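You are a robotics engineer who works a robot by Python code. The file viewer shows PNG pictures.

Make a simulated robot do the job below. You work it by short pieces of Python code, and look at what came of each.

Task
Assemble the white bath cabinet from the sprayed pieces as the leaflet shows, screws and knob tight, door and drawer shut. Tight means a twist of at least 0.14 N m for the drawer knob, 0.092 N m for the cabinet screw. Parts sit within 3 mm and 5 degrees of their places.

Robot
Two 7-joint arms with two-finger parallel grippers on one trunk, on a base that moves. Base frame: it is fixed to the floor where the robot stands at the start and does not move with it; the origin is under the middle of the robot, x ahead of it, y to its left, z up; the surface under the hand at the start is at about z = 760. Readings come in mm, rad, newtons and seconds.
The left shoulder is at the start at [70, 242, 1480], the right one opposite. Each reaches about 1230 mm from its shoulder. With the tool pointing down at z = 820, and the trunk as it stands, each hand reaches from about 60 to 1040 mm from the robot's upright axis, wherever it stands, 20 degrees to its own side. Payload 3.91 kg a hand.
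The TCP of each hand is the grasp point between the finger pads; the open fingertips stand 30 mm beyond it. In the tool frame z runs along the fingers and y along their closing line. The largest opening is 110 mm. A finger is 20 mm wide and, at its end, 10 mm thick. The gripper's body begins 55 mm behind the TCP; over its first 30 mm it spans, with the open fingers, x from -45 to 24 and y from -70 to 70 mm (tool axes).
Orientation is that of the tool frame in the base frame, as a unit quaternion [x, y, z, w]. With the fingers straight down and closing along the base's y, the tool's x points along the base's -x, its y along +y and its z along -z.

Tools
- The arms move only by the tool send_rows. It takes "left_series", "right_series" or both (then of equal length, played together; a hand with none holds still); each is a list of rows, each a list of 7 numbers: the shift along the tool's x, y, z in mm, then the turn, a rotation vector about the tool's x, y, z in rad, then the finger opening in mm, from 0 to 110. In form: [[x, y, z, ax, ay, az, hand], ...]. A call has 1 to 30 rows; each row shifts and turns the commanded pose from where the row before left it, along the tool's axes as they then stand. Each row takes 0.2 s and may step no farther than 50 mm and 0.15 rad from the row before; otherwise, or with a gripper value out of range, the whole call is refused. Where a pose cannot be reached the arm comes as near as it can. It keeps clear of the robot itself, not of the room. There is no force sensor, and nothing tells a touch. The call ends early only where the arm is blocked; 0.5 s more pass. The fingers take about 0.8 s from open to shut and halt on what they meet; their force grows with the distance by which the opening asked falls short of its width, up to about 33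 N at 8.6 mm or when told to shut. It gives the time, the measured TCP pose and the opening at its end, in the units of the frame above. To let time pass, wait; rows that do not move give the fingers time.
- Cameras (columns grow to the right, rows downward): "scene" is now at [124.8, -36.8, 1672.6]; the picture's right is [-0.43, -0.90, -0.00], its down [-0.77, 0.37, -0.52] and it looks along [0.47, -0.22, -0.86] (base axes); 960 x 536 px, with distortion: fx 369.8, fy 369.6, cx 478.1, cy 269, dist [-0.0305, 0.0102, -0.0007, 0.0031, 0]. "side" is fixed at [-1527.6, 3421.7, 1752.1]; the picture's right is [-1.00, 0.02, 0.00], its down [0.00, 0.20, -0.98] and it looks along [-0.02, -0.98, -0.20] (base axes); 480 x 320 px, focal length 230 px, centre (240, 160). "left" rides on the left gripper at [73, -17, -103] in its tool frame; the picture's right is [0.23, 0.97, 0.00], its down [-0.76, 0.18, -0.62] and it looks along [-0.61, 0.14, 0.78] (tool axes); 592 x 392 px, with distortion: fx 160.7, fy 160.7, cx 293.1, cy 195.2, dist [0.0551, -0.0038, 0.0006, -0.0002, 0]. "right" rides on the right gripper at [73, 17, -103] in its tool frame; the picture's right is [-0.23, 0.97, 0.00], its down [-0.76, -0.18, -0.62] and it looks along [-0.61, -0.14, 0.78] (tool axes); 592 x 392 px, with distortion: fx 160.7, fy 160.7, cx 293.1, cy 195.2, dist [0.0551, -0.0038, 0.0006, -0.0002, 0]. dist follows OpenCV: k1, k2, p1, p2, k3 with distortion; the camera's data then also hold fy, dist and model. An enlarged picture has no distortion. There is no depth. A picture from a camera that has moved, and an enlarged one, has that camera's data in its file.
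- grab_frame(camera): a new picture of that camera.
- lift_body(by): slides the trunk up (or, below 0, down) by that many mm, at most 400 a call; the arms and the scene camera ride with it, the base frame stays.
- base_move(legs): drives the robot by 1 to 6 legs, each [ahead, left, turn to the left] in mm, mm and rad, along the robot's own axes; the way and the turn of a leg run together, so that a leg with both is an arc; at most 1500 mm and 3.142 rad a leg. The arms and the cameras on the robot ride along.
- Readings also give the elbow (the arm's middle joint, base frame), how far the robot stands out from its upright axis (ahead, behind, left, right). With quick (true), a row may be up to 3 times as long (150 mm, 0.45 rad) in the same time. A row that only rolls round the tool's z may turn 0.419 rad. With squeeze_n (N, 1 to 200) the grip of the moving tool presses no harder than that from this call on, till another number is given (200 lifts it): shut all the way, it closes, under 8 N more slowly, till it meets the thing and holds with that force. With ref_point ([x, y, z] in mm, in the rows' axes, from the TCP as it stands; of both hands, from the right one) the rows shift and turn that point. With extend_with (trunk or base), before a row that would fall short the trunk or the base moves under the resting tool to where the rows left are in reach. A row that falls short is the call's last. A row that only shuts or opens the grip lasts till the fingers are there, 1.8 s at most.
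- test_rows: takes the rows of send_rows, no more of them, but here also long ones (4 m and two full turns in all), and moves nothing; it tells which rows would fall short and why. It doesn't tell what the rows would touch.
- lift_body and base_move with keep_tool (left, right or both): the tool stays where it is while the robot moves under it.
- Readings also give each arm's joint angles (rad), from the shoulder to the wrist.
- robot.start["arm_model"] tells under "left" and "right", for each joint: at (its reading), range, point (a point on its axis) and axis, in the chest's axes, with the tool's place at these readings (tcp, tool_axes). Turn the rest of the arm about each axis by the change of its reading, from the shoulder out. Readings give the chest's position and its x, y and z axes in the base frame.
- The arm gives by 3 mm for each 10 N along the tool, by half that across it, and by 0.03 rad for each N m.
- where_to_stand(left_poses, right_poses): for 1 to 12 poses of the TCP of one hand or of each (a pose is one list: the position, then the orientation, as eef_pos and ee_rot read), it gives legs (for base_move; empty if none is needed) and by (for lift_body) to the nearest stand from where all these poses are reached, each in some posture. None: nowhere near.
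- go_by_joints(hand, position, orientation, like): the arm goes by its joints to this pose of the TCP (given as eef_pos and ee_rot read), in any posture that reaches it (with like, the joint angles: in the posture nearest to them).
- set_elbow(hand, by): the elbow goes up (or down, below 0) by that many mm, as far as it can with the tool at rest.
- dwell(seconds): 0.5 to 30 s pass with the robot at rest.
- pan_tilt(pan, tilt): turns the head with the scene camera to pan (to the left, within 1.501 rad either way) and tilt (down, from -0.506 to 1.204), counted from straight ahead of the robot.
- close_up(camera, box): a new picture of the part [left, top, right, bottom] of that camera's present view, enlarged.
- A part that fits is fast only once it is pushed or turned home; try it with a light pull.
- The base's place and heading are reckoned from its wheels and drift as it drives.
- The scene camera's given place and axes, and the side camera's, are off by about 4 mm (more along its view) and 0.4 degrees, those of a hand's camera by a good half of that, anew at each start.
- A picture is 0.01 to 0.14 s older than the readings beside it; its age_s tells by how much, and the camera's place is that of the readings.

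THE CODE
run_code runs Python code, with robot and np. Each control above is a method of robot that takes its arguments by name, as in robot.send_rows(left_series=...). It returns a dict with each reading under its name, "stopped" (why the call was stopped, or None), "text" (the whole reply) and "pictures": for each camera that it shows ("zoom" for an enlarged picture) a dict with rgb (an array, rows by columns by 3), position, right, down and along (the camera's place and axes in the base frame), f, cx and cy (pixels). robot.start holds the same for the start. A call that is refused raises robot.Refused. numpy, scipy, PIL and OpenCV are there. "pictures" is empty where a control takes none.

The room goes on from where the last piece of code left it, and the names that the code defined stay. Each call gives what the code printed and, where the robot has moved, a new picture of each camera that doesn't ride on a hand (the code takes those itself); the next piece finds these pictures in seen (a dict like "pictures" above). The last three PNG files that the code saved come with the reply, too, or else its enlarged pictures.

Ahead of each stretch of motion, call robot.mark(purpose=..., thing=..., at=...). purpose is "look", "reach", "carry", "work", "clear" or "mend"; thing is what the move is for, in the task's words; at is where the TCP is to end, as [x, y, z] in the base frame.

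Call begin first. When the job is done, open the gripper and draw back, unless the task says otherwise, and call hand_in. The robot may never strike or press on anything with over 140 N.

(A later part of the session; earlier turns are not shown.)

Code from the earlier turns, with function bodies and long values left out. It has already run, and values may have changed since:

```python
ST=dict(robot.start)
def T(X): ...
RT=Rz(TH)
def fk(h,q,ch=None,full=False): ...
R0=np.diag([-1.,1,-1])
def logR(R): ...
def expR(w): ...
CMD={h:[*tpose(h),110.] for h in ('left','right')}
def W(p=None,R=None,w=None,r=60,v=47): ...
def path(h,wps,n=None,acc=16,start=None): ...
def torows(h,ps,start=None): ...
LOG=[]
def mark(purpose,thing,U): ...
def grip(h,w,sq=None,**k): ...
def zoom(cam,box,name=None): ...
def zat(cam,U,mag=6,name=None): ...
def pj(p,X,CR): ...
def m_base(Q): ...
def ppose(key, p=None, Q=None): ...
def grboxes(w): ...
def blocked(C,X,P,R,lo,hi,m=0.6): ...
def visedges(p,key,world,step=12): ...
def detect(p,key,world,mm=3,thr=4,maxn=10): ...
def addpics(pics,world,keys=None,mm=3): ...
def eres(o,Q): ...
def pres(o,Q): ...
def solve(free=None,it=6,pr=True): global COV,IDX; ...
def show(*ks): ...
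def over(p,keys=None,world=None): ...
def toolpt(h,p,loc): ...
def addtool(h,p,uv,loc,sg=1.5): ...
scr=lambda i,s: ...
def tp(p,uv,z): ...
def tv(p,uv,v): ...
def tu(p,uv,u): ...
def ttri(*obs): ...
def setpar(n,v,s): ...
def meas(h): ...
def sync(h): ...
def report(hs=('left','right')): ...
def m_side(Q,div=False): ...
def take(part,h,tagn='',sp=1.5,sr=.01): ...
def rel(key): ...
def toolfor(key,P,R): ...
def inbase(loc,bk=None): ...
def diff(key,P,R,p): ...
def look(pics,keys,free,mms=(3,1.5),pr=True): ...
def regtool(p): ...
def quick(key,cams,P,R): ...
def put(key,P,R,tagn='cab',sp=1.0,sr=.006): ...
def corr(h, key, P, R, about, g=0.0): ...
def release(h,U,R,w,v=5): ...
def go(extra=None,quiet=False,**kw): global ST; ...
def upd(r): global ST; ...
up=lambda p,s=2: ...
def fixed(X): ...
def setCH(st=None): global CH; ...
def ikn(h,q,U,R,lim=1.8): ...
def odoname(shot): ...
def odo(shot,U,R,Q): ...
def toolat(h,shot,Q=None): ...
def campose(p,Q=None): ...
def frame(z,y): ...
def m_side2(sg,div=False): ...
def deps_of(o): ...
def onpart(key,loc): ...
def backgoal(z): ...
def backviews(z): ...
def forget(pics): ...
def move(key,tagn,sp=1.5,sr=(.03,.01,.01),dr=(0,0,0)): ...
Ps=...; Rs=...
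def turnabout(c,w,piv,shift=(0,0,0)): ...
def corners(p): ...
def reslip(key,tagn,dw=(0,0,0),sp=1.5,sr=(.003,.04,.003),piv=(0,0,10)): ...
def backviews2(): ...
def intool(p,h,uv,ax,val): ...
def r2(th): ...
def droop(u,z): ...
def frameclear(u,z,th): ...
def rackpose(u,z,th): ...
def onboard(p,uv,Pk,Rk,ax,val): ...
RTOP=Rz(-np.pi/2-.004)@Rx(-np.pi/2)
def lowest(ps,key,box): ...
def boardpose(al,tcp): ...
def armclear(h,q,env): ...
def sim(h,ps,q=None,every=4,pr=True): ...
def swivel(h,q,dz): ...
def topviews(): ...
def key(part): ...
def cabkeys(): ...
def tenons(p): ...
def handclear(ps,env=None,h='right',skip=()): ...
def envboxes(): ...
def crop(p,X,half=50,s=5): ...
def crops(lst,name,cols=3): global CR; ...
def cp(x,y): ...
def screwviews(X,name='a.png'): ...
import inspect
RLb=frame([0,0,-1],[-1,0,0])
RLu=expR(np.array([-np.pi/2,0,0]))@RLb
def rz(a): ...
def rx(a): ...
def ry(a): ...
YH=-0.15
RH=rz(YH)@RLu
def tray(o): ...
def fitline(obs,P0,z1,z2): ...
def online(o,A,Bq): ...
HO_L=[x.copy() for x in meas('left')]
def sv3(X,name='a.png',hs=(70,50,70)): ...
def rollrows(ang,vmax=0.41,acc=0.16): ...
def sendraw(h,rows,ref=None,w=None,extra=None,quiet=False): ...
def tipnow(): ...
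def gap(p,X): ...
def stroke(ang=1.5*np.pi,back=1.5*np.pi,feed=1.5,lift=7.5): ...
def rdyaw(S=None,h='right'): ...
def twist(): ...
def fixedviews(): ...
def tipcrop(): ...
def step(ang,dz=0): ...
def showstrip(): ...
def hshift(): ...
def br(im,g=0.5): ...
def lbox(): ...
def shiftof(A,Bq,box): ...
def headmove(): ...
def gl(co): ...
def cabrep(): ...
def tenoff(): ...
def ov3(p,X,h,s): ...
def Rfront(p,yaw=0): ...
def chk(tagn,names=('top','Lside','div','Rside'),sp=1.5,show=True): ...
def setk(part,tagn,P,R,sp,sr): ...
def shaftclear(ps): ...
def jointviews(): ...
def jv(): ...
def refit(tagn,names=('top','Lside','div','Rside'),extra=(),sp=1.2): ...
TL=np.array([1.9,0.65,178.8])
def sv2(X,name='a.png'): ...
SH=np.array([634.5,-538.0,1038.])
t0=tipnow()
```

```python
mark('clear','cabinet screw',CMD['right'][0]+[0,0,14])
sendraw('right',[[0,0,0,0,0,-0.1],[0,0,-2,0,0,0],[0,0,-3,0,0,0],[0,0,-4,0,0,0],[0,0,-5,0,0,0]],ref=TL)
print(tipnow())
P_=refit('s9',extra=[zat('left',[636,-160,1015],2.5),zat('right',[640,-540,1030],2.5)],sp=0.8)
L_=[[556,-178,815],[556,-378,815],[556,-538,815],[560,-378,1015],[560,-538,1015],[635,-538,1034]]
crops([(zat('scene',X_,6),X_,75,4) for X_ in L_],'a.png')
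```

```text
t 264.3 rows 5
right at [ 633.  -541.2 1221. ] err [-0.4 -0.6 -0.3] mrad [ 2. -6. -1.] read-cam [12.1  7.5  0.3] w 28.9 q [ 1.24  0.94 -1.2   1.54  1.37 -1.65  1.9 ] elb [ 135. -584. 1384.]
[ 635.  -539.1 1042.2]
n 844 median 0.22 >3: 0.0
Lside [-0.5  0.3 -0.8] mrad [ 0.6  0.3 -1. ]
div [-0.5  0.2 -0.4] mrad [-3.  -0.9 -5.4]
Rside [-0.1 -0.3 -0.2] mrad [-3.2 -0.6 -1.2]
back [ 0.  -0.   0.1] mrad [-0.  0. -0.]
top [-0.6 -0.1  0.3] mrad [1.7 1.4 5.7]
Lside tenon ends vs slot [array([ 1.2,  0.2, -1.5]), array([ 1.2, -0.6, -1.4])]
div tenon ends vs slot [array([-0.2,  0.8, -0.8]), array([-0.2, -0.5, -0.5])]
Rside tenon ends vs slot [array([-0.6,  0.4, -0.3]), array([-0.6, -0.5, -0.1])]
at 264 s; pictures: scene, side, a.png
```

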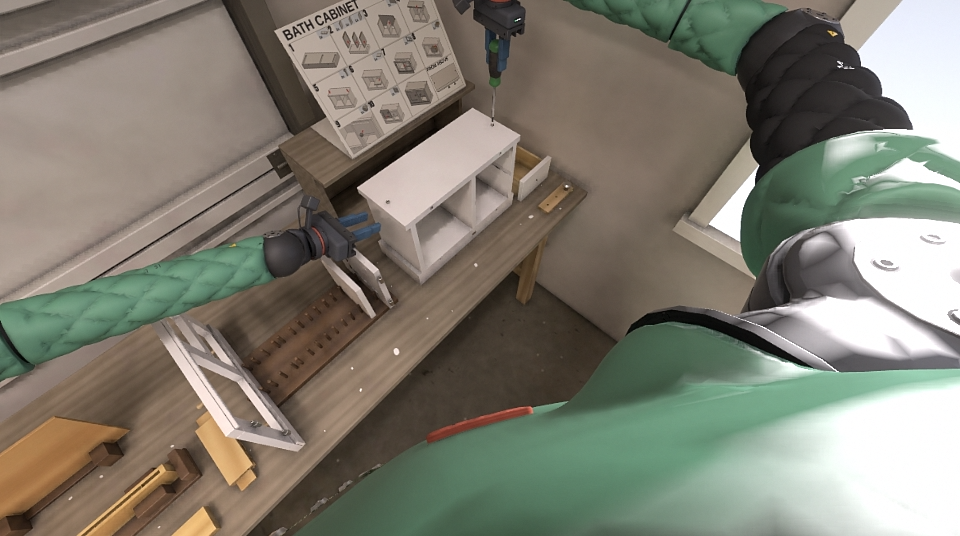

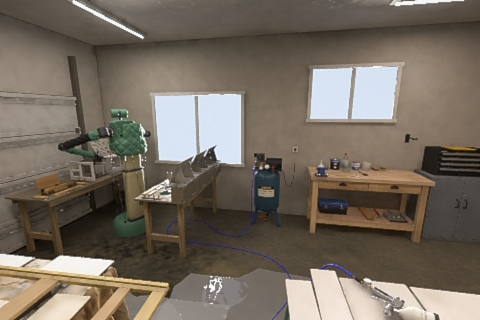

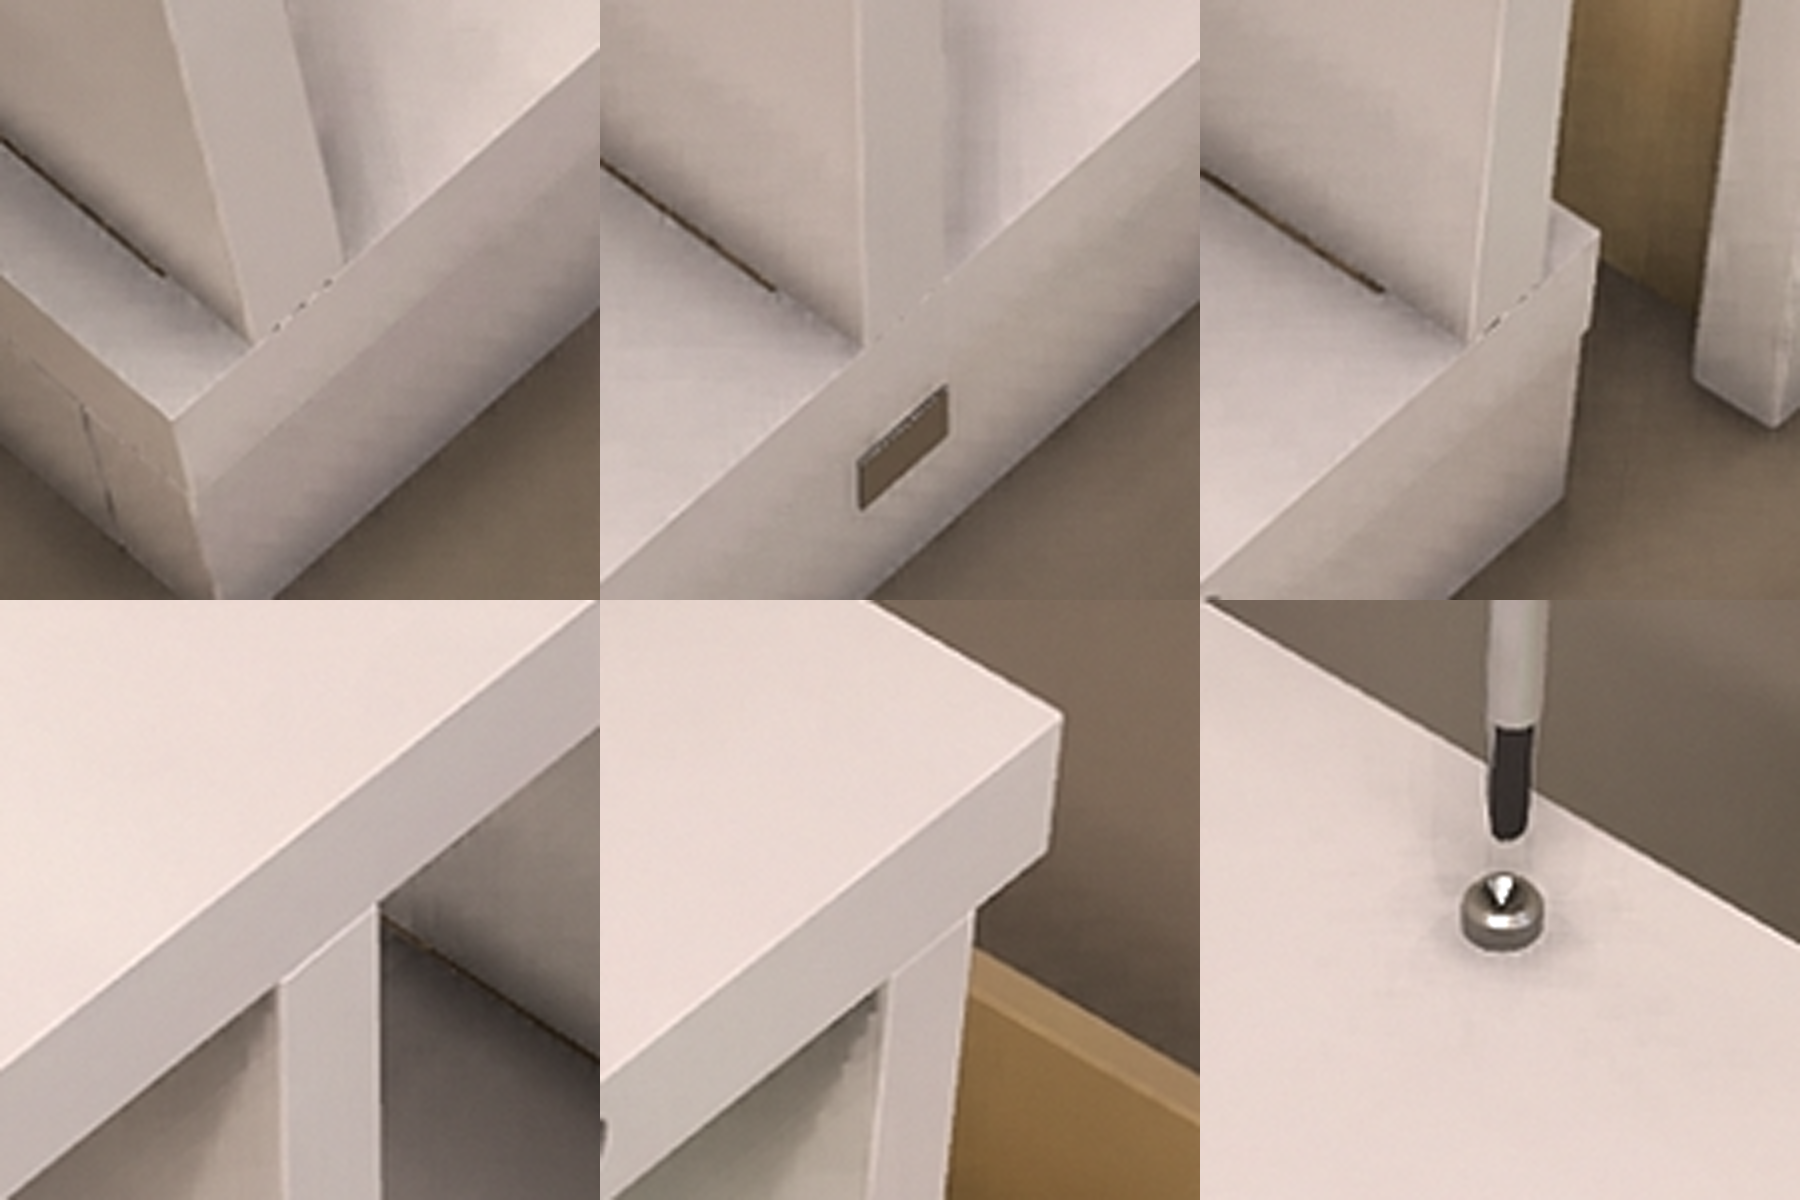

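```python
U,R=sync('right');Ul,Rl=sync('left');y0=logR(R@R0.T)[2];y1=np.pi+YH;print(y0,y1)
Ur=np.array([559.3,-197.,1252.])
pts=[U+[0,10,22]]+[U+[0,10,22]+(Ur-U-[0,10,22])*k/3 for k in (1,2)]+[Ur]
prr=path('right',[W(pts[0],rz(y0+0.1)@R0,0,r=25,v=60)]+[W(pts[k],rz(y0+0.1+(y1-y0-0.1)*k/3)@R0,0,r=100,v=100) for k in (1,2,3)],acc=30)
UH=HO_L[0].copy();pm=path('left',[W(Ul+[-10,12,70],rz(-0.05)@rx(0.3)@RLu,44,r=50),W(UH-62*RH[:,2],RH,50,v=30)],n=len(prr)-3)
print(len(prr),len(pm),sim('right',prr,every=5)[1:],sim('left',pm,every=5)[1:],handclear(pm,h='left'),min(shaftclear(prr[1:])))
rw=np.array(torows('right',prr));print(np.abs(rw[:,5]).max(),np.linalg.norm(rw[:,:3],axis=1).max())
mark('carry','screwdriver',Ur)
go(right=prr,left=pm,extra={'quick':True})
p1=zat('left',Ur-[0,0,60],3);p2=zat('scene',Ur-[0,0,60],5)
crops([(p1,Ur-[0,0,60],190,1.578),(p2,Ur-[0,0,60],200,1.5)],'a.png',2)
```

```text
-1.73004268589958 2.991592653589793
4 [ 619. -467. 1245.] [ 1.27  0.97 -1.23  1.7   1.42 -1.68  1.07] elb [ 128. -588. 1395.] wr [ 610. -464. 1442.] (52, 'upper-win') 
9 [ 595. -357. 1248.] [ 1.3   0.94 -1.29  1.9   1.44 -1.67 -0.22] elb [ 144. -584. 1399.] wr [ 586. -354. 1445.] (57, 'upper-win') 
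14 [ 571. -248. 1251.] [ 1.34  0.87 -1.35  2.05  1.45 -1.67 -1.5 ] elb [ 184. -570. 1402.] wr [ 562. -245. 1448.] (82, 'upper-win') 
18 [ 559. -197. 1252.] [ 1.36  0.82 -1.38  2.1   1.46 -1.67 -2.1 ] elb [ 211. -559. 1404.] wr [ 550. -194. 1449.] (103, 'upper-win') 
right min clearance (52, 'upper-win') max err 0.001 limit margin 0.33
4 [ 630.  -93. 1075.] [ 1.16  0.76 -1.75  1.94 -0.04 -0.05 -1.98] elb [ 636.  563. 1307.] wr [ 629.   90. 1142.] (96, 'fore-frame@rack2') 
9 [ 600. -102. 1143.] [ 1.05  0.78 -1.57  2.02 -0.07  0.03 -2.  ] elb [ 616.  579. 1273.] wr [ 610.   88. 1178.] (103, 'fore-frame@rack2') 
14 [ 573. -114. 1192.] [ 0.95  0.76 -1.42  2.06 -0.08  0.08 -2.03] elb [ 600.  576. 1239.] wr [ 592.   77. 1200.] (101, 'fore-frame@rack2') 
15 [ 571. -115. 1194.] [ 0.94  0.76 -1.41  2.06 -0.08  0.08 -2.03] elb [ 599.  575. 1237.] wr [ 591.   76. 1201.] (101, 'fore-frame@rack2') 
left min clearance (81, 'fore-frame@rack2') max err 0.001 limit margin 0.45
19 16 (52, np.float64(0.0009902668802009632), np.float64(0.3259388305638551)) (81, np.float64(0.000858443419175907), np.float64(0.4493440948497862)) (26, 'top@s9', 0) (32, 'top@s9')
0.3028654803019036 22.442240856853473
t 269.3 rows 19
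right at [ 559.3 -195.6 1251.4] err [-0.   1.4 -0.6] mrad [-4.  5.  4.] read-cam [6.5 6.  0.9] w 28.9 q [ 1.38  0.79 -1.41  2.09  1.46 -1.66 -2.1 ] elb [ 221. -555. 1406.]
left at [ 571.5 -113.7 1192.9] err [ 0.1  1.2 -1.4] mrad [-8. -3.  3.] read-cam [4.9 8.1 0.1] w 49.1 q [ 0.9   0.77 -1.37  2.07 -0.12  0.09 -2.01] elb [ 583.  585. 1227.]
at 269 s; pictures: scene, side, a.png
```

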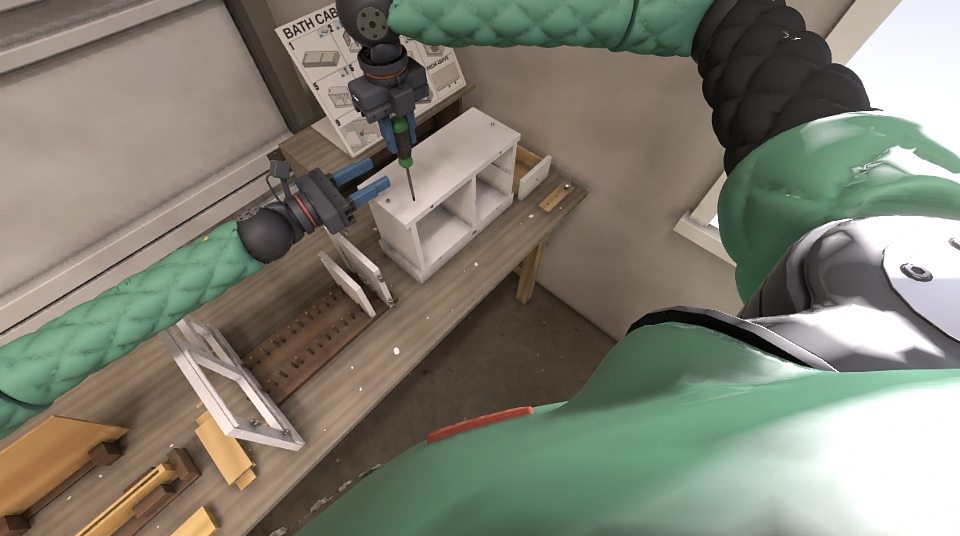

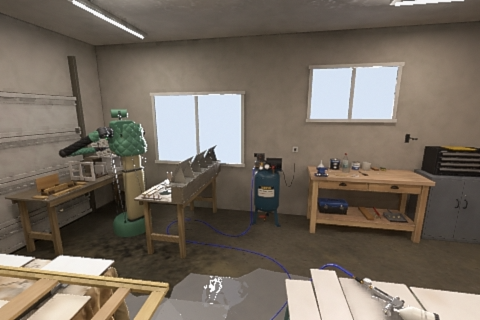

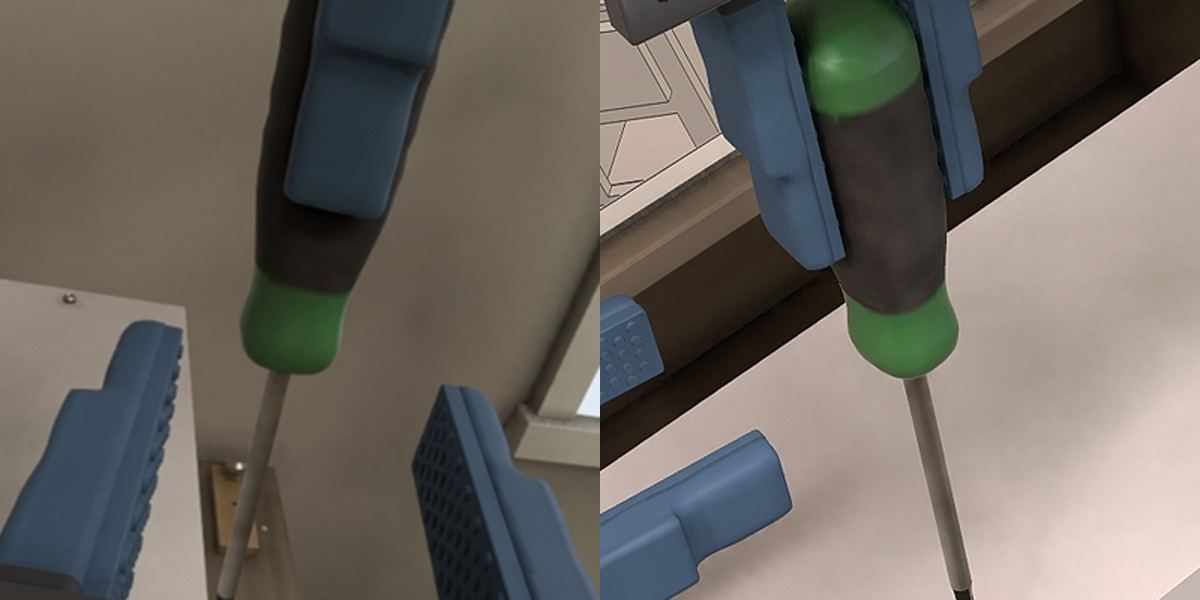

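```python
U,R=meas('right');Ax=U+R@[0.6,0.2,57.3];sync('left');print(Ax)
UH=Ax-22.8*RH[:,2]
mark('reach','screwdriver',UH)
go(left=path('left',[W(UH,RH,42,v=25)]))
grip('left',0,sq=200)
Ul,Rl=meas('left');U,R=meas('right');print('tip in left tool',((U+R@TL-Ul)@Rl).round(1),'handle',((U-Ul)@Rl).round(1))
SD_t,SD_h=(U+R@TL-Ul)@Rl,(U-Ul)@Rl
mark('clear','screwdriver',[600,-230,1320])
grip('right',48)
```

```text
[ 559.57 -196.13 1194.13]
t 271.1 rows 4
left at [ 562.  -175.  1193.8] err [-1.  -1.5 -0.3] mrad [ 4.  2. -1.] read-cam [6.  7.  0.9] w 41.7 q [ 0.96  0.66 -1.42  2.01 -0.13  0.02 -1.97] elb [ 608.  523. 1224.]
t 271.9 rows 1
left at [ 563.1 -174.2 1194.8] err [ 0.2 -0.6  0.7] mrad [ 5. -1.  1.] read-cam [5.2 6.6 0.3] w 26.8 q [ 0.96  0.66 -1.42  2.01 -0.13  0.02 -1.98] elb [ 608.  523. 1224.]
tip in left tool [-122.2    0.3   24.6] handle [56.6  1.6 22. ]
t 272.7 rows 1
right at [ 558.6 -197.4 1251.8] err [-0.7 -0.4 -0.2] mrad [-5.  4.  2.] read-cam [ 6.9  5.6 -0.4] w 47.8 q [ 1.38  0.79 -1.41  2.09  1.46 -1.66 -2.1 ] elb [ 222. -555. 1409.]
at 273 s; pictures: scene, side
```

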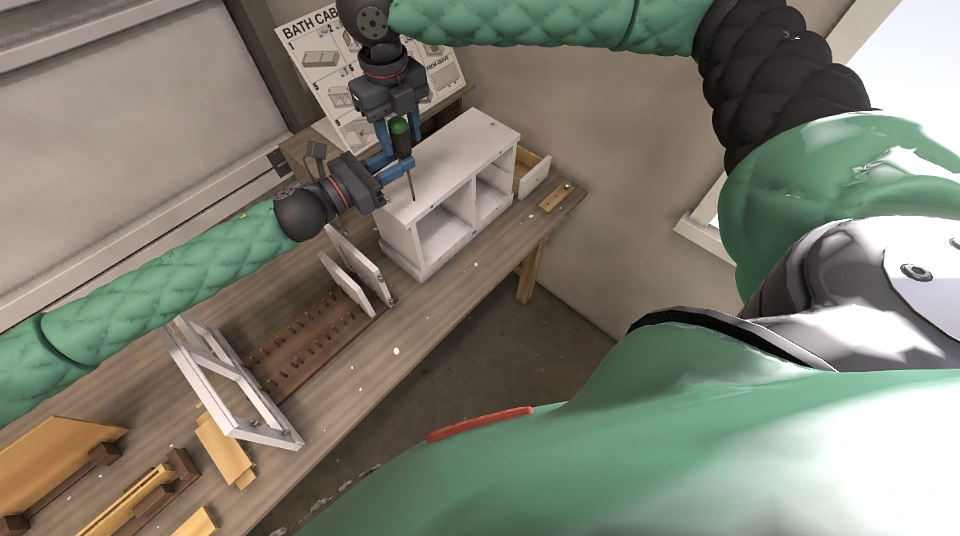

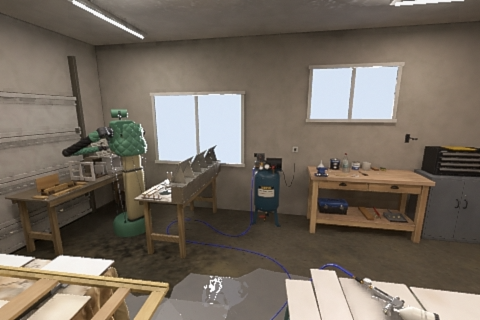

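```python
Ul,Rl=sync('left');U,R=sync('right')
RP=rx(-0.034)@RLb;Gd=np.array([441.5,-34,765.7])-RP@SD_t;print(Gd)
pm=[tuple(CMD['left'])]*2+path('left',[W([465,-165,1100],rx(-0.9)@RLb,0,r=100),W(Gd+[0,0,100],RP,0,r=60),W(Gd+[0,0,9],RP,0,v=30)])
prr=path('right',[W(U+[0,0,75],R,48,r=15,v=35),W([600,-205,1320],rz(1.5)@R0,40,r=100),W([640,-200,1270],R0,32)])
print(len(pm),len(prr),sim('left',pm,every=5)[1:],sim('right',prr,every=6)[1:],handclear(pm,h='left',skip=('table',)))
for i in range(0,10): print((pm[i][0]+pm[i][1]@[85,1,22]).round(),(pm[i][0]+pm[i][1]@[93,0,-103]).round(),prr[i][0].round())
```

```text
[ 441.76 -155.32  794.48]
4 [ 535. -171. 1168.] [ 1.15  0.64 -1.66  2.07 -0.07 -0.17 -1.93] elb [ 648.  501. 1289.] wr [ 547.   17. 1211.] (137, 'fore-frame@rack2') 
9 [ 463. -164. 1068.] [ 1.54  0.37 -2.13  2.13  0.41 -0.62 -1.94] elb [ 696.  346. 1442.] wr [ 455.  -28. 1212.] (178, 'fore-top@s9') 
14 [ 446. -157.  930.] [ 1.68 -0.06 -2.44  1.88  1.13 -0.59 -2.17] elb [ 638.  133. 1507.] wr [ 437. -119. 1124.] (93, 'fore-top@s9') 
19 [ 442. -155.  803.] [ 1.51 -0.18 -2.56  1.65  1.31 -0.59 -2.33] elb [ 603.   79. 1414.] wr [ 433. -146. 1000.] (47, 'fore-top@s9') 
left min clearance (47, 'fore-top@s9') max err 0.001 limit margin 0.0
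5 [ 569. -199. 1325.] [ 1.46  0.8  -1.35  2.07  1.57 -1.73 -1.71] elb [ 224. -557. 1444.] wr [ 561. -196. 1522.] (111, 'upper-win') 
11 [ 593. -204. 1321.] [ 1.45  0.78 -1.35  2.02  1.55 -1.73 -0.89] elb [ 235. -551. 1441.] wr [ 584. -200. 1518.] (122, 'upper-win') 
17 [ 616. -203. 1300.] [ 1.43  0.75 -1.36  1.97  1.52 -1.71 -0.07] elb [ 248. -542. 1430.] wr [ 607. -200. 1497.] (136, 'upper-win') 
23 [ 638. -200. 1273.] [ 1.39  0.71 -1.37  1.92  1.47 -1.69  0.72] elb [ 262. -532. 1412.] wr [ 629. -197. 1470.] (152, 'upper-win') 
25 [ 640. -200. 1270.] [ 1.39  0.71 -1.37  1.91  1.47 -1.69  0.81] elb [ 263. -531. 1410.] wr [ 631. -197. 1467.] (154, 'upper-win') 
right min clearance (103, 'upper-win') max err 0.001 limit margin 0.27
20 26 (47, np.float64(0.0007180528252867456), np.float64(0.004205957602513077)) (103, np.float64(0.0007022092335878242), np.float64(0.27221720933997084)) (49, 'top@s9', 12)
[ 558. -195. 1280.] [ 578.  -72. 1288.] [ 559. -197. 1259.]
[ 558. -195. 1280.] [ 578.  -72. 1288.] [ 559. -197. 1282.]
[ 555. -197. 1276.] [ 574.  -74. 1287.] [ 559. -197. 1315.]
[ 546. -201. 1266.] [ 563.  -79. 1284.] [ 562. -198. 1326.]
[ 531. -209. 1248.] [ 546.  -88. 1279.] [ 566. -199. 1326.]
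[ 514. -216. 1225.] [ 525. -100. 1271.] [ 569. -199. 1325.]
[ 497. -224. 1202.] [ 504. -114. 1261.] [ 573. -200. 1324.]
[ 482. -230. 1176.] [ 487. -128. 1248.] [ 577. -201. 1324.]
[ 470. -235. 1145.] [ 473. -143. 1230.] [ 581. -202. 1323.]
[ 462. -240. 1112.] [ 464. -158. 1207.] [ 585. -202. 1322.]
at 273 s; pictures: none, as the robot has not moved
```

```python
best=None
for yw_ in (0.1,0.2,0.3,0.4):
    pm=[tuple(CMD['left'])]*2+path('left',[W([505,-168,1160],rz(yw_*0.6)@rx(-1.35)@RLb,0,r=50),W([460,-163,1080],rz(yw_)@rx(-0.8)@RLb,0,r=70),W(Gd+[0,0,100],RP,0,r=60),W(Gd+[0,0,9],RP,0,v=30)])
    q,c,e,m=sim('left',pm,pr=False);el=T(fk('left',q,full=True)[2])[3].round();hc=handclear(pm,h='left',skip=('table',));print(yw_,len(pm),c,round(e,3),round(m,2),q.round(2),el,hc)
    sc=min(c,45)+100*min(m,0.3)
    if best is None or sc>best[0]+0.5: best=(sc,pm,c,m)
pm=best[1];print(best[2:]);assert best[2]>35 and best[3]>0.15
mark('carry','screwdriver',Gd)
go(left=pm,right=prr)
p1=zat('left',[441,-150,780],3);p2=zat('scene',[441,-110,774],6)
crops([(p1,[441,-160,780],190,1.578),(p2,[441,-110,774],200,1.5)],'a.png',2)
```

```text
0.1 21 47 0.001 0.28 [ 1.32  0.03 -2.29  1.65  1.16 -0.88 -2.48] [ 635.  182. 1320.] (50, 'top@s9', 13)
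0.2 21 49 0.001 0.32 [ 1.23  0.1  -2.16  1.65  1.09 -0.99 -2.55] [ 633.  220. 1277.] (52, 'top@s9', 13)
0.3 22 52 0.001 0.31 [ 1.14  0.15 -2.05  1.65  1.03 -1.08 -2.61] [ 625.  250. 1239.] (52, 'top@s9', 14)
0.4 22 53 0.001 0.3 [ 1.07  0.19 -1.96  1.65  0.98 -1.16 -2.66] [ 612.  274. 1207.] (53, 'top@s9', 14)
(49, np.float64(0.32291061169492696))
t 279.1 rows 26
left at [ 439.5 -156.3  804. ] err [-2.3 -0.9  0.5] mrad [-2.  5.  3.] read-cam [ 5.9  4.4 -0.4] w 26.7 q [ 1.16  0.16 -2.08  1.66  1.03 -1.05 -2.58] elb [ 626.  250. 1248.]
right at [ 641.2 -199.5 1269.6] err [ 1.2  0.5 -0.4] mrad [ 5. -2. -6.] read-cam [6.3 7.9 0.2] w 32.7 q [ 1.39  0.68 -1.36  1.9   1.46 -1.7   0.82] elb [ 272. -526. 1406.]
at 279 s; pictures: scene, side, a.png
```

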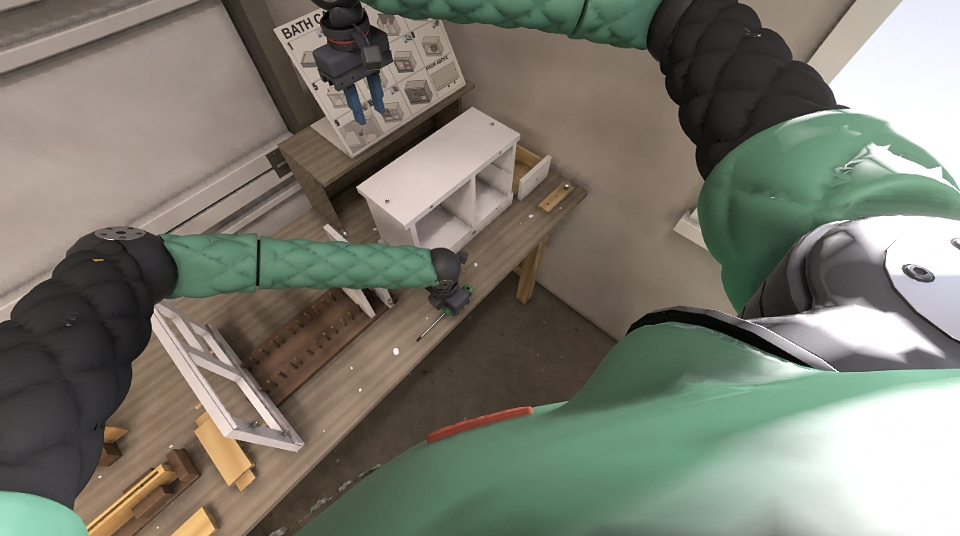

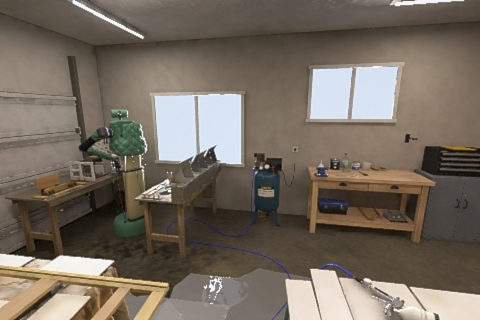

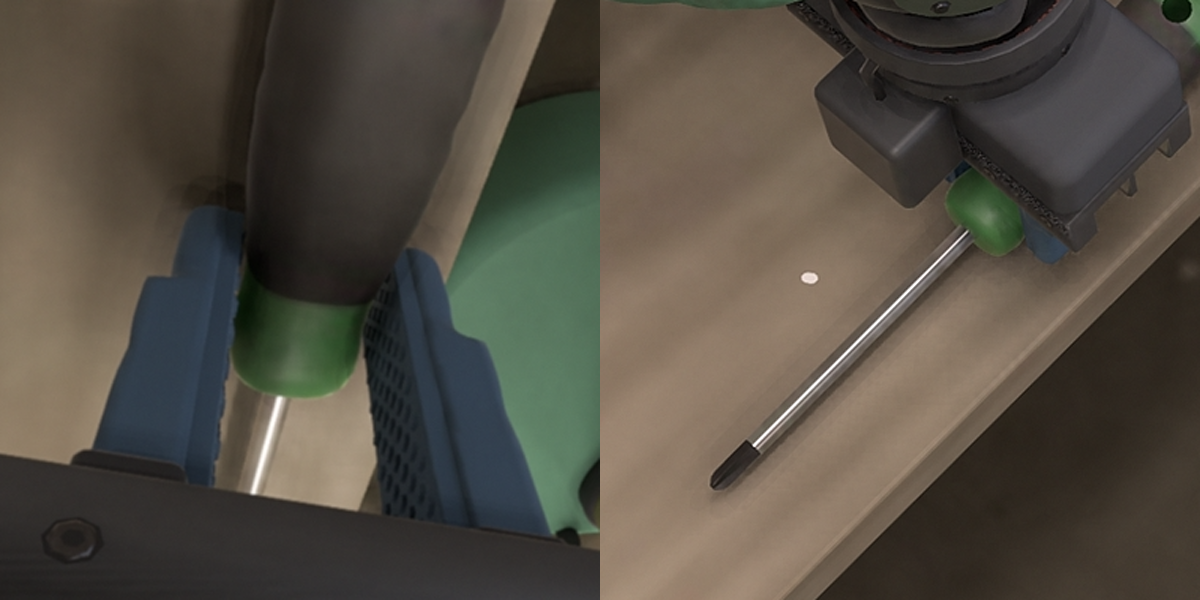

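```python
sync('left')
release('left',Gd+[0,0,0.2],RP,42)
p2=zat('scene',[441,-110,774],6,'a.png');print('tip',tp(*((lambda p:(p,pj(p,np.array([441.5,-34,765.7]),campose(p))[0]))(p2)),765.7))
pf1=zat('scene',[650,313,910],3,'b.png');pf2=zat('right',[650,313,910],3,'c.png')
```

```text
t 280.2 rows 4
left at [ 441.9 -154.7  794.5] err [ 0.1  0.7 -0.2] mrad [ 1.  2. -1.] read-cam [ 5.4  4.5 -0.1] w 41.6 q [ 1.16  0.16 -2.08  1.64  1.03 -1.04 -2.59] elb [ 625.  251. 1245.]
tip [441.5 -34.  765.7]
at 280 s; pictures: scene, side, a.png, b.png, c.png
```

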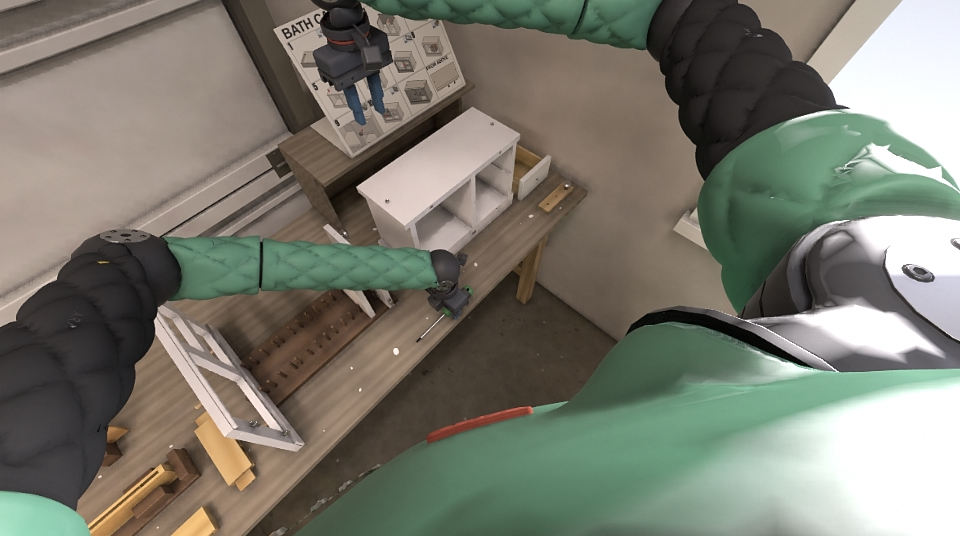

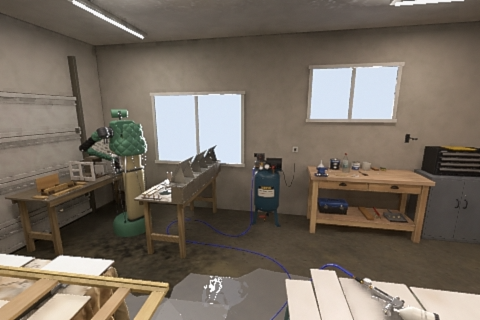

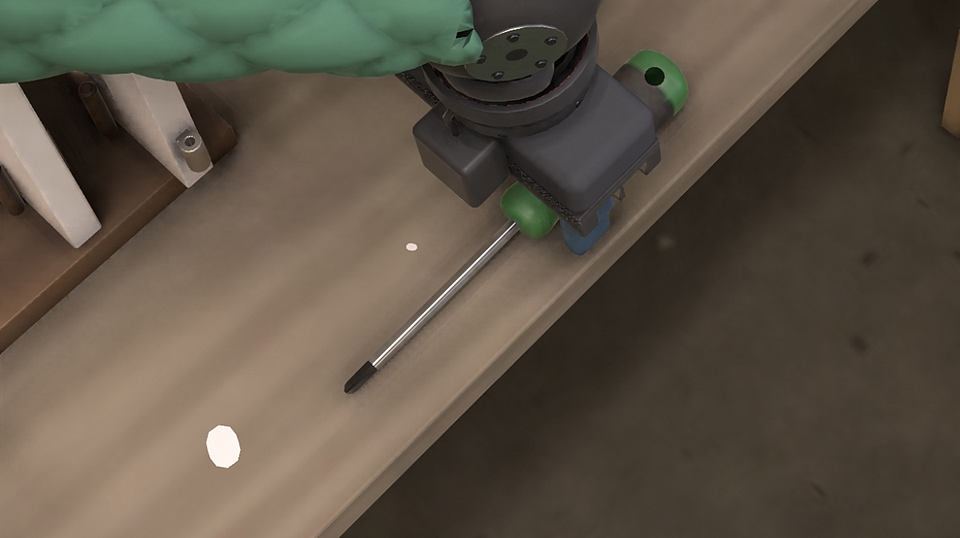

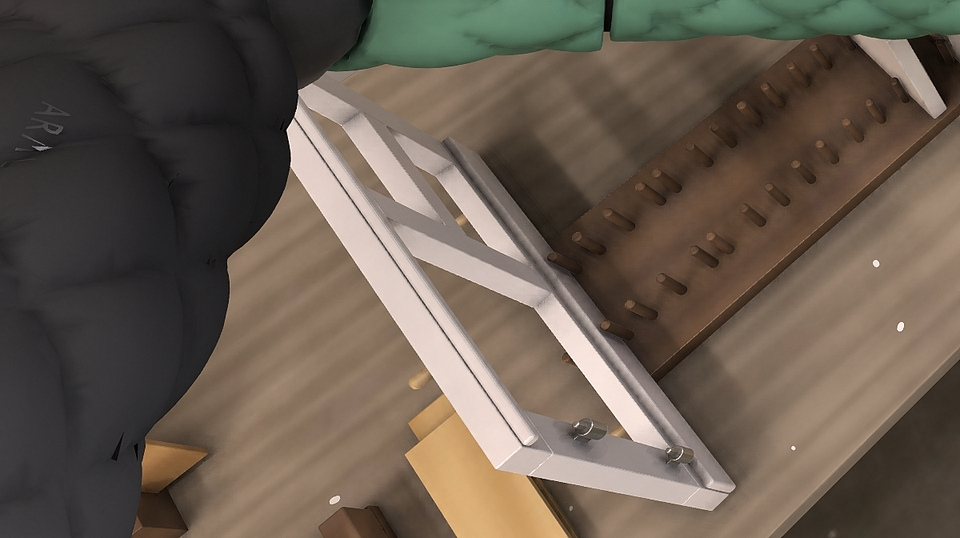

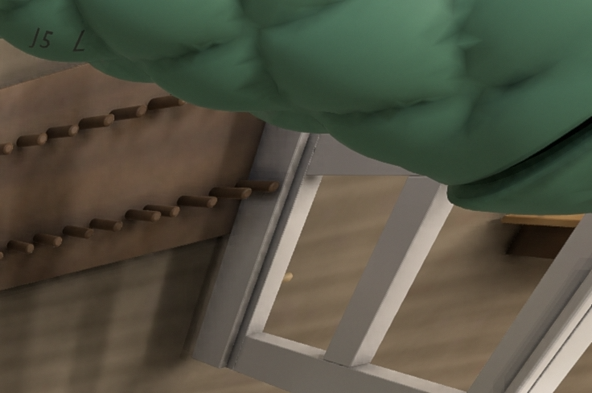

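```python
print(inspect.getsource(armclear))
def armpts(h,q):
    p,R_,P=fk(h,q,full=True);P=T(P);U_=T(p);Rt=RT.T@R_
    seg=lambda a,b,r,n:[(a+(b-a)*t,r) for t in np.linspace(0,1,n)]
    L=seg(P[1],P[3],80,8)+seg(P[3],P[5],55,10)+[(U_+Rt@[0,0,z],r) for z,r in ((-150,55),(-90,65),(-20,40),(15,30))]+[(U_+Rt@[74,0,-103],35)]
    return np.array([a for a,b in L]),np.array([b for a,b in L])
def qs(h,ps,q=None):
    q=np.array(ST[h+'_joint angles'] if q is None else q);out=[]
    for b in ps: q,e=ikn(h,q,b[0],b[1]);out.append(q.copy())
    return out
def armarm(ql,qr):
    n=max(len(ql),len(qr));best=(1e9,0)
    for i in range(n):
        a,ra=armpts('left',ql[min(i,len(ql)-1)]);b,rb=armpts('right',qr[min(i,len(qr)-1)])
        best=min(best,(round((np.linalg.norm(a[:,None]-b[None],axis=2)-ra[:,None]-rb[None]).min()),i))
    return best
print(armpts('left',np.array(ST['left_joint angles']))[0][-5:].round())
Ul,Rl=CMD['left'][:2];PK=np.array([540,420,1250.]);RPK=rz(0.5)@rx(-0.5)@RLb
pm=path('left',[W(Ul+[0,0,90],Rl,42,r=50),W([470,0,1130],rz(0.3)@rx(-0.3)@RLb,42,r=150),W(PK,RPK,42)])
ks_=key('shelf');Ps,Rs=ppose(ks_);Gsh=Ps+Rs@[0,0,146];print(Ps,Gsh)
prr=[tuple(CMD['right'])]*9+path('right',[W(Gsh+[0,-20,150],R0,32,r=80),W(Gsh+[0,0,48],R0,32,v=30)])
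print(len(pm),len(prr),sim('left',pm,every=5)[1:],sim('right',prr[9:],every=5)[1:],handclear(pm,h='left',skip=('table',)),armarm(qs('left',pm),qs('right',prr)))
```

```text
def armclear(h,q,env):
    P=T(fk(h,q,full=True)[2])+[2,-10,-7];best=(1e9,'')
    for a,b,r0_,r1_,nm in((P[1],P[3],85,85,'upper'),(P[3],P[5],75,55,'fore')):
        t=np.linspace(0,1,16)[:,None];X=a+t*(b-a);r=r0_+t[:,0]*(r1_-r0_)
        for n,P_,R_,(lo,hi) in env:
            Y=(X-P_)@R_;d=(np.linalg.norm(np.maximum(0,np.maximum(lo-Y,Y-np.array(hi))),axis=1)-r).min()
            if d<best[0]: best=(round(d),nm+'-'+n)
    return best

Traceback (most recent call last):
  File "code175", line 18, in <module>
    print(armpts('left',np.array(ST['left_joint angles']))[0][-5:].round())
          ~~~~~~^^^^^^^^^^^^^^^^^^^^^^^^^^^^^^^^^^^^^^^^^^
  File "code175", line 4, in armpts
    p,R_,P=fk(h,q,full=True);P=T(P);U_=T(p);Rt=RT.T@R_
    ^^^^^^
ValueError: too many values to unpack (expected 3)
at 280 s; pictures: none, as the robot has not moved
```

```python
def armpts(h,q):
    o=fk(h,q,full=True);p,R_,P=o[:3];P=T(P);U_=T(p);Rt=RT.T@R_
    seg=lambda a,b,r,n:[(a+(b-a)*t,r) for t in np.linspace(0,1,n)]
    L=seg(P[1],P[3],80,8)+seg(P[3],P[5],55,10)+[(U_+Rt@[0,0,z],r) for z,r in ((-150,55),(-90,65),(-20,40),(15,30))]+[(U_+Rt@[74,0,-103],35)]
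    return np.array([a for a,b in L]),np.array([b for a,b in L])
print(armpts('left',np.array(ST['left_joint angles']))[0][-5:].round())
```

```text
[[ 442. -138.  951.]
 [ 442. -140.  891.]
 [ 442. -143.  821.]
 [ 443. -144.  786.]
 [ 443. -214.  907.]]
at 280 s; pictures: none, as the robot has not moved
```

```python
Ul,Rl=CMD['left'][:2];PK=np.array([560,400,1250.]);RPK=rz(0.3)@rx(-0.5)@RLb
pm=path('left',[W(Ul+[0,0,90],Rl,42,r=50),W([490,0,1130],rz(0.2)@rx(-0.2)@RLb,42,r=150),W(PK,RPK,42)])
ks_=key('shelf');Ps,Rs=ppose(ks_);Gsh=Ps+Rs@[0,0,146];print(Ps,Gsh)
prr=[tuple(CMD['right'])]*10+path('right',[W(Gsh+[0,-20,150],R0,32,r=80),W(Gsh+[0,0,48],R0,32,v=30)])
print(len(pm),len(prr),sim('left',pm,every=5)[1:],sim('right',prr[9:],every=5)[1:],handclear(pm,h='left',skip=('table',)),armarm(qs('left',pm),qs('right',prr)))
qL=qs('left',pm)[-1];qR=qs('right',prr)[-1]
# shelf insertion
Gi=inbase([-3.8,-100,100.1])[0];print(Gi)
st=(Gsh,R0,0)
p2_=path('right',[W(Gsh+[0,0,70],R0,0,r=30),W([560,-60,1150],expR(0.3*logR(RTOP@R0.T))@R0,r=100),W([420,-330,1020],expR(0.8*logR(RTOP@R0.T))@R0,r=80),W(Gi-[165,0,0],RTOP,r=20),W(Gi,RTOP)],start=st)
q2,*_=sim('right',p2_,q=qR,every=4)
```

```text
[647.04  -5.29 779.12] [647.02  -5.28 925.12]
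4 [ 453. -119.  942.] [ 1.32  0.27 -2.01  1.93  1.09 -1.15 -2.49] elb [ 671.  301. 1329.] wr [ 443. -102. 1139.] (101, 'fore-top@s9') 
9 [ 490.   14. 1110.] [ 1.5   0.64 -1.92  2.32  1.11 -1.18 -2.39] elb [ 685.  490. 1434.] wr [ 473.   56. 1303.] (251, 'fore-frame@rack2') 
14 [ 527.  213. 1194.] [ 1.56  1.23 -1.85  2.49  1.25 -1.07 -2.79] elb [ 536.  765. 1465.] wr [ 532.  273. 1374.] (268, 'fore-frame@rack2') ERR 0.09
19 [ 559.  393. 1248.] [ 0.37  1.77 -0.69  2.49  1.3  -0.76 -2.94] elb [ 347.  879. 1565.] wr [ 545.  451. 1397.] (310, 'fore-frame@rack2') ERR 0.27
20 [ 560.  400. 1250.] [ 0.37  1.8  -0.71  2.49  1.29 -0.71 -2.94] elb [ 340.  879. 1581.] wr [ 543.  461. 1395.] (312, 'fore-frame@rack2') ERR 0.27
left min clearance (52, 'fore-top@s9') max err 0.27 limit margin 0.0
4 [ 643. -128. 1190.] [ 1.31  0.61 -1.43  1.91  1.36 -1.63  0.91] elb [ 300. -496. 1364.] wr [ 634. -125. 1387.] (190, 'upper-wall') 
9 [ 647.  -18. 1029.] [ 1.15  0.43 -1.55  1.8   1.16 -1.5   1.01] elb [ 345. -418. 1275.] wr [ 638.  -15. 1226.] (142, 'fore-top@s9') 
12 [647.  -5. 973.] [ 1.1   0.39 -1.59  1.73  1.11 -1.45  1.  ] elb [ 345. -400. 1247.] wr [ 638.   -2. 1170.] (97, 'fore-top@s9') 
right min clearance (97, 'fore-top@s9') max err 0.001 limit margin 0.31
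21 22 (52, np.float64(0.270217395771806), np.float64(0.0)) (97, np.float64(0.0008281900753107785), np.float64(0.3091299695616141)) (51, 'top@s9', 4) (140, 8)
[ 551.76 -457.72  912.45]
3 [ 631.  -16. 1024.] [ 1.16  0.43 -1.6   1.86  1.06 -1.51  1.02] elb [ 345. -421. 1279.] wr [ 608.    0. 1221.] (141, 'fore-top@s9') 
7 [ 570.  -58. 1122.] [ 1.32  0.55 -1.7   2.18  0.82 -1.64  0.97] elb [ 325. -474. 1357.] wr [ 494.   -6. 1300.] (212, 'upper-wall') 
11 [ 511. -155. 1104.] [ 1.37  0.76 -1.95  2.36  0.3  -1.56  0.82] elb [ 230. -545. 1383.] wr [ 381.  -88. 1243.] (125, 'upper-win') 
15 [ 455. -262. 1053.] [ 1.34  1.02 -2.21  2.35 -0.35 -1.33  0.73] elb [  95. -596. 1389.] wr [ 285. -203. 1143.] (44, 'upper-win') 
19 [ 409. -371.  986.] [ 1.26  1.19 -2.35  2.12 -1.03 -1.12  0.91] elb [  -1. -607. 1388.] wr [ 216. -338. 1026.] (33, 'upper-win') 
23 [ 434. -458.  912.] [ 1.19  1.09 -2.36  1.75 -1.41 -1.18  1.17] elb [  37. -598. 1356.] wr [ 236. -454.  919.] (42, 'upper-win') 
27 [ 552. -458.  912.] [ 1.22  0.95 -2.3   1.62 -1.3  -1.09  1.2 ] elb [ 114. -580. 1341.] wr [ 353. -454.  920.] (60, 'upper-win') 
right min clearance (33, 'upper-win') max err 0.0 limit margin 0.13
at 280 s; pictures: none, as the robot has not moved
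```

```python
def boxpts(lo,hi,n=(7,2,7)): return np.stack(np.meshgrid(*[np.linspace(a,b,k) for a,b,k in zip(lo,hi,n)]),-1).reshape(-1,3)
def partclear(ps,X,skip=()):
    env=[e for e in envboxes() if not e[0].startswith(skip or ('#',))];best=(1e9,'',0)
    for i,(U,R,w) in enumerate(ps):
        Z=X@R.T+U
        for n,P_,R_,(lo,hi) in env:
            Y=(Z-P_)@R_;d=np.linalg.norm(np.maximum(0,np.maximum(lo-Y,Y-np.array(hi))),axis=1).min();best=min(best,(round(d),n,i))
    return best
for PK,RPK in [(np.array([700,500,1170.]),rz(-0.3)@rx(-0.4)@RLb),(np.array([760,430,1200.]),rz(-0.2)@rx(-0.3)@RLb)]:
    pm=path('left',[W(Ul+[0,0,90],Rl,42,r=50),W([540,-10,1140],rx(-0.15)@RLb,42,r=150),W(PK,RPK,42)])
    q,c,e,m=sim('left',pm,pr=False);print(PK,len(pm),c,round(e,3),round(m,2),q.round(2),T(fk('left',q,full=True)[2])[3].round(),handclear(pm,h='left',skip=('table',)),armarm(qs('left',pm),qs('right',prr)))
Xsh=boxpts([-76,-7.5,-4],[76,7.5,146])
rng=np.random.default_rng(0);out=[]
for it in range(40):
    d1=rng.normal(0,0.35,3);d2=rng.normal(0,0.3,3)
    R1=expR(d1)@expR(0.35*logR(RTOP@R0.T))@R0;R2=expR(d2)@expR(0.8*logR(RTOP@R0.T))@R0
    P1=np.array([540,-70,1110])+rng.normal(0,25,3);P2=np.array([410,-320,980])+rng.normal(0,20,3)
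    p2_=path('right',[W(Gsh+[0,0,60],R0,0,r=20),W(P1,R1,r=100),W(P2,R2,r=80),W(Gi-[165,0,0],RTOP)],start=st)
    q,c,e,m=sim('right',p2_,q=qR,pr=False);out.append((c,len(p2_),round(m,2),round(e,2),partclear(p2_[1:],Xsh,('shelf','div','Rside'))[:2],it,(P1,R1,P2,R2),d1.round(2),d2.round(2),T(fk('right',q,full=True)[2])[3].round()))
for o in sorted(out,key=lambda o:-o[0])[:8]: print(o[:6],o[7:])
```

```text
[ 700.  500. 1170.] 23 52 0.844 0.0 [ 1.94  1.48 -2.35  2.37  0.93 -1.   -3.  ] [ 426.  849. 1482.] (38, 'top@s9', 4) (108, 8)
[ 760.  430. 1200.] 22 52 0.723 0.06 [ 1.97  1.33 -2.34  2.29  1.   -0.99 -2.94] [ 487.  807. 1515.] (38, 'top@s9', 4) (105, 8)
(54, 28, np.float64(-0.01), np.float64(0.28), (0, 'door@rack'), 1) (array([-0.81, -0.08, -0.44]), array([-0.22, -0.16, -0.09]), array([ -84., -586., 1318.]))
(50, 28, np.float64(0.16), np.float64(0.0), (0, 'Lside@s9'), 6) (array([ 0.35, -0.22,  0.64]), array([-0.4 , -0.2 ,  0.28]), array([ -72., -590., 1325.]))
(49, 28, np.float64(0.13), np.float64(0.0), (0, 'Lside@s9'), 36) (array([ 0.33,  0.19, -0.05]), array([ 0.32, -0.45,  0.41]), array([ -80., -588., 1320.]))
(48, 27, np.float64(0.11), np.float64(0.0), (0, 'Lside@s9'), 26) (array([ 0.43, -0.39,  0.36]), array([ 0.05, -0.24, -0.09]), array([ -63., -592., 1330.]))
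(47, 27, np.float64(0.16), np.float64(0.0), (0, 'Lside@s9'), 4) (array([0.63, 0.46, 0.13]), array([-0.36, -0.  ,  0.2 ]), array([ -74., -589., 1324.]))
(46, 26, np.float64(0.14), np.float64(0.0), (0, 'Lside@s9'), 21) (array([ 0.37, -0.32,  0.28]), array([ 0.26, -0.2 ,  0.05]), array([ -55., -594., 1334.]))
(45, 26, np.float64(0.18), np.float64(0.0), (0, 'Lside@s9'), 29) (array([ 0.59,  0.22, -0.54]), array([ 0.61, -0.12, -0.26]), array([ -50., -595., 1336.]))
(44, 26, np.float64(0.26), np.float64(0.0), (0, 'Lside@s9'), 14) (array([0.58, 0.32, 0.37]), array([0.01, 0.27, 0.11]), array([-104., -580., 1306.]))
at 280 s; pictures: none, as the robot has not moved
```

```python
RT2=rz(-np.pi/2)@rx(np.pi/2)@R0;print(RT2.round(2))
out=[]
for it in range(60):
    s_=0 if it==0 else 1
    d1=rng.normal(0,0.3,3)*s_;d2=rng.normal(0,0.2,3)*s_
    R1=expR(d1)@expR(0.35*logR(RT2@R0.T))@R0;R2=expR(d2)@expR(0.8*logR(RT2@R0.T))@R0
    P1=np.array([470,-30,1090])+rng.normal(0,25,3)*s_;P2=np.array([385,-280,980])+rng.normal(0,20,3)*s_
    p2_=path('right',[W(Gsh+[0,0,65],R0,0,r=20),W(P1,R1,r=100),W(P2,R2,r=80),W(Gi-[165,0,0],RT2)],start=st)
    q,c,e,m=sim('right',p2_,q=qR,pr=False);pc=partclear(p2_[2:-3],Xsh,('shelf',))
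    out.append((min(c,80)+min(pc[0],35)+100*min(m,.2)-1000*(e>0.01)-len(p2_),c,len(p2_),round(m,2),round(e,2),pc[:2],it,(P1,R1,P2,R2),q.round(2),T(fk('right',q,full=True)[2])[3].round()))
out.sort(key=lambda o:-o[0])
for o in out[:6]: print(o[1:7],o[8:])
for PK,RPK in [(np.array([740,450,1170.]),rz(-0.9)@rx(0.1)@RLb),(np.array([720,480,1170.]),rz(-1.2)@RLb),(np.array([720,480,1170.]),rz(-0.8)@RLb)]:
    pm=path('left',[W(Ul+[0,0,90],Rl,42,r=50),W([530,-10,1130],rz(-0.3)@RLb,42,r=150),W(PK,RPK,42)])
    q,c,e,m=sim('left',pm,pr=False);print(PK,len(pm),c,round(e,3),round(m,2),q.round(2),T(fk('left',q,full=True)[2])[3].round(),handclear(pm,h='left',skip=('table',)),armarm(qs('left',pm),qs('right',prr)))
```

```text
[[-0.  0.  1.]
 [ 1.  0.  0.]
 [ 0.  1. -0.]]
(65, 27, np.float64(0.25), np.float64(0.0), (13, 'door@rack'), 13) (array([-0.27,  1.05, -0.5 ,  1.79,  1.06,  0.56,  1.34]), array([-226., -487., 1199.]))
(65, 26, np.float64(0.24), np.float64(0.0), (0, 'Lside@s9'), 17) (array([-0.39,  0.84, -0.2 ,  1.79,  0.56,  0.38,  1.7 ]), array([-263., -407., 1130.]))
(65, 27, np.float64(0.05), np.float64(0.0), (16, 'Lside@s9'), 20) (array([-0.4 ,  0.44,  0.17,  1.79, -0.81,  0.45,  2.83]), array([-251., -236., 1019.]))
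(65, 26, np.float64(0.18), np.float64(0.0), (0, 'Lside@s9'), 58) (array([-0.42,  0.64, -0.  ,  1.79, -0.16,  0.34,  2.3 ]), array([-271., -325., 1072.]))
(65, 26, np.float64(0.15), np.float64(0.0), (2, 'Lside@s9'), 32) (array([-0.42,  0.67, -0.03,  1.79, -0.06,  0.33,  2.22]), array([-271., -336., 1080.]))
(63, 27, np.float64(0.2), np.float64(0.0), (0, 'Lside@s9'), 15) (array([-0.41,  0.78, -0.13,  1.79,  0.34,  0.35,  1.88]), array([-269., -381., 1111.]))
[ 740.  450. 1170.] 23 52 1.042 0.0 [ 1.84  1.06 -2.4   2.4   0.75 -1.41 -3.  ] [ 587.  704. 1527.] (39, 'top@s9', 4) (111, 8)
[ 720.  480. 1170.] 24 52 1.345 0.0 [ 1.76  1.01 -2.34  2.51  0.74 -1.52 -2.96] [ 606.  679. 1510.] (39, 'top@s9', 4) (112, 8)
[ 720.  480. 1170.] 23 52 1.038 0.0 [ 1.84  1.15 -2.4   2.42  0.75 -1.35 -3.  ] [ 555.  744. 1515.] (39, 'top@s9', 4) (113, 7)
at 280 s; pictures: none, as the robot has not moved
```

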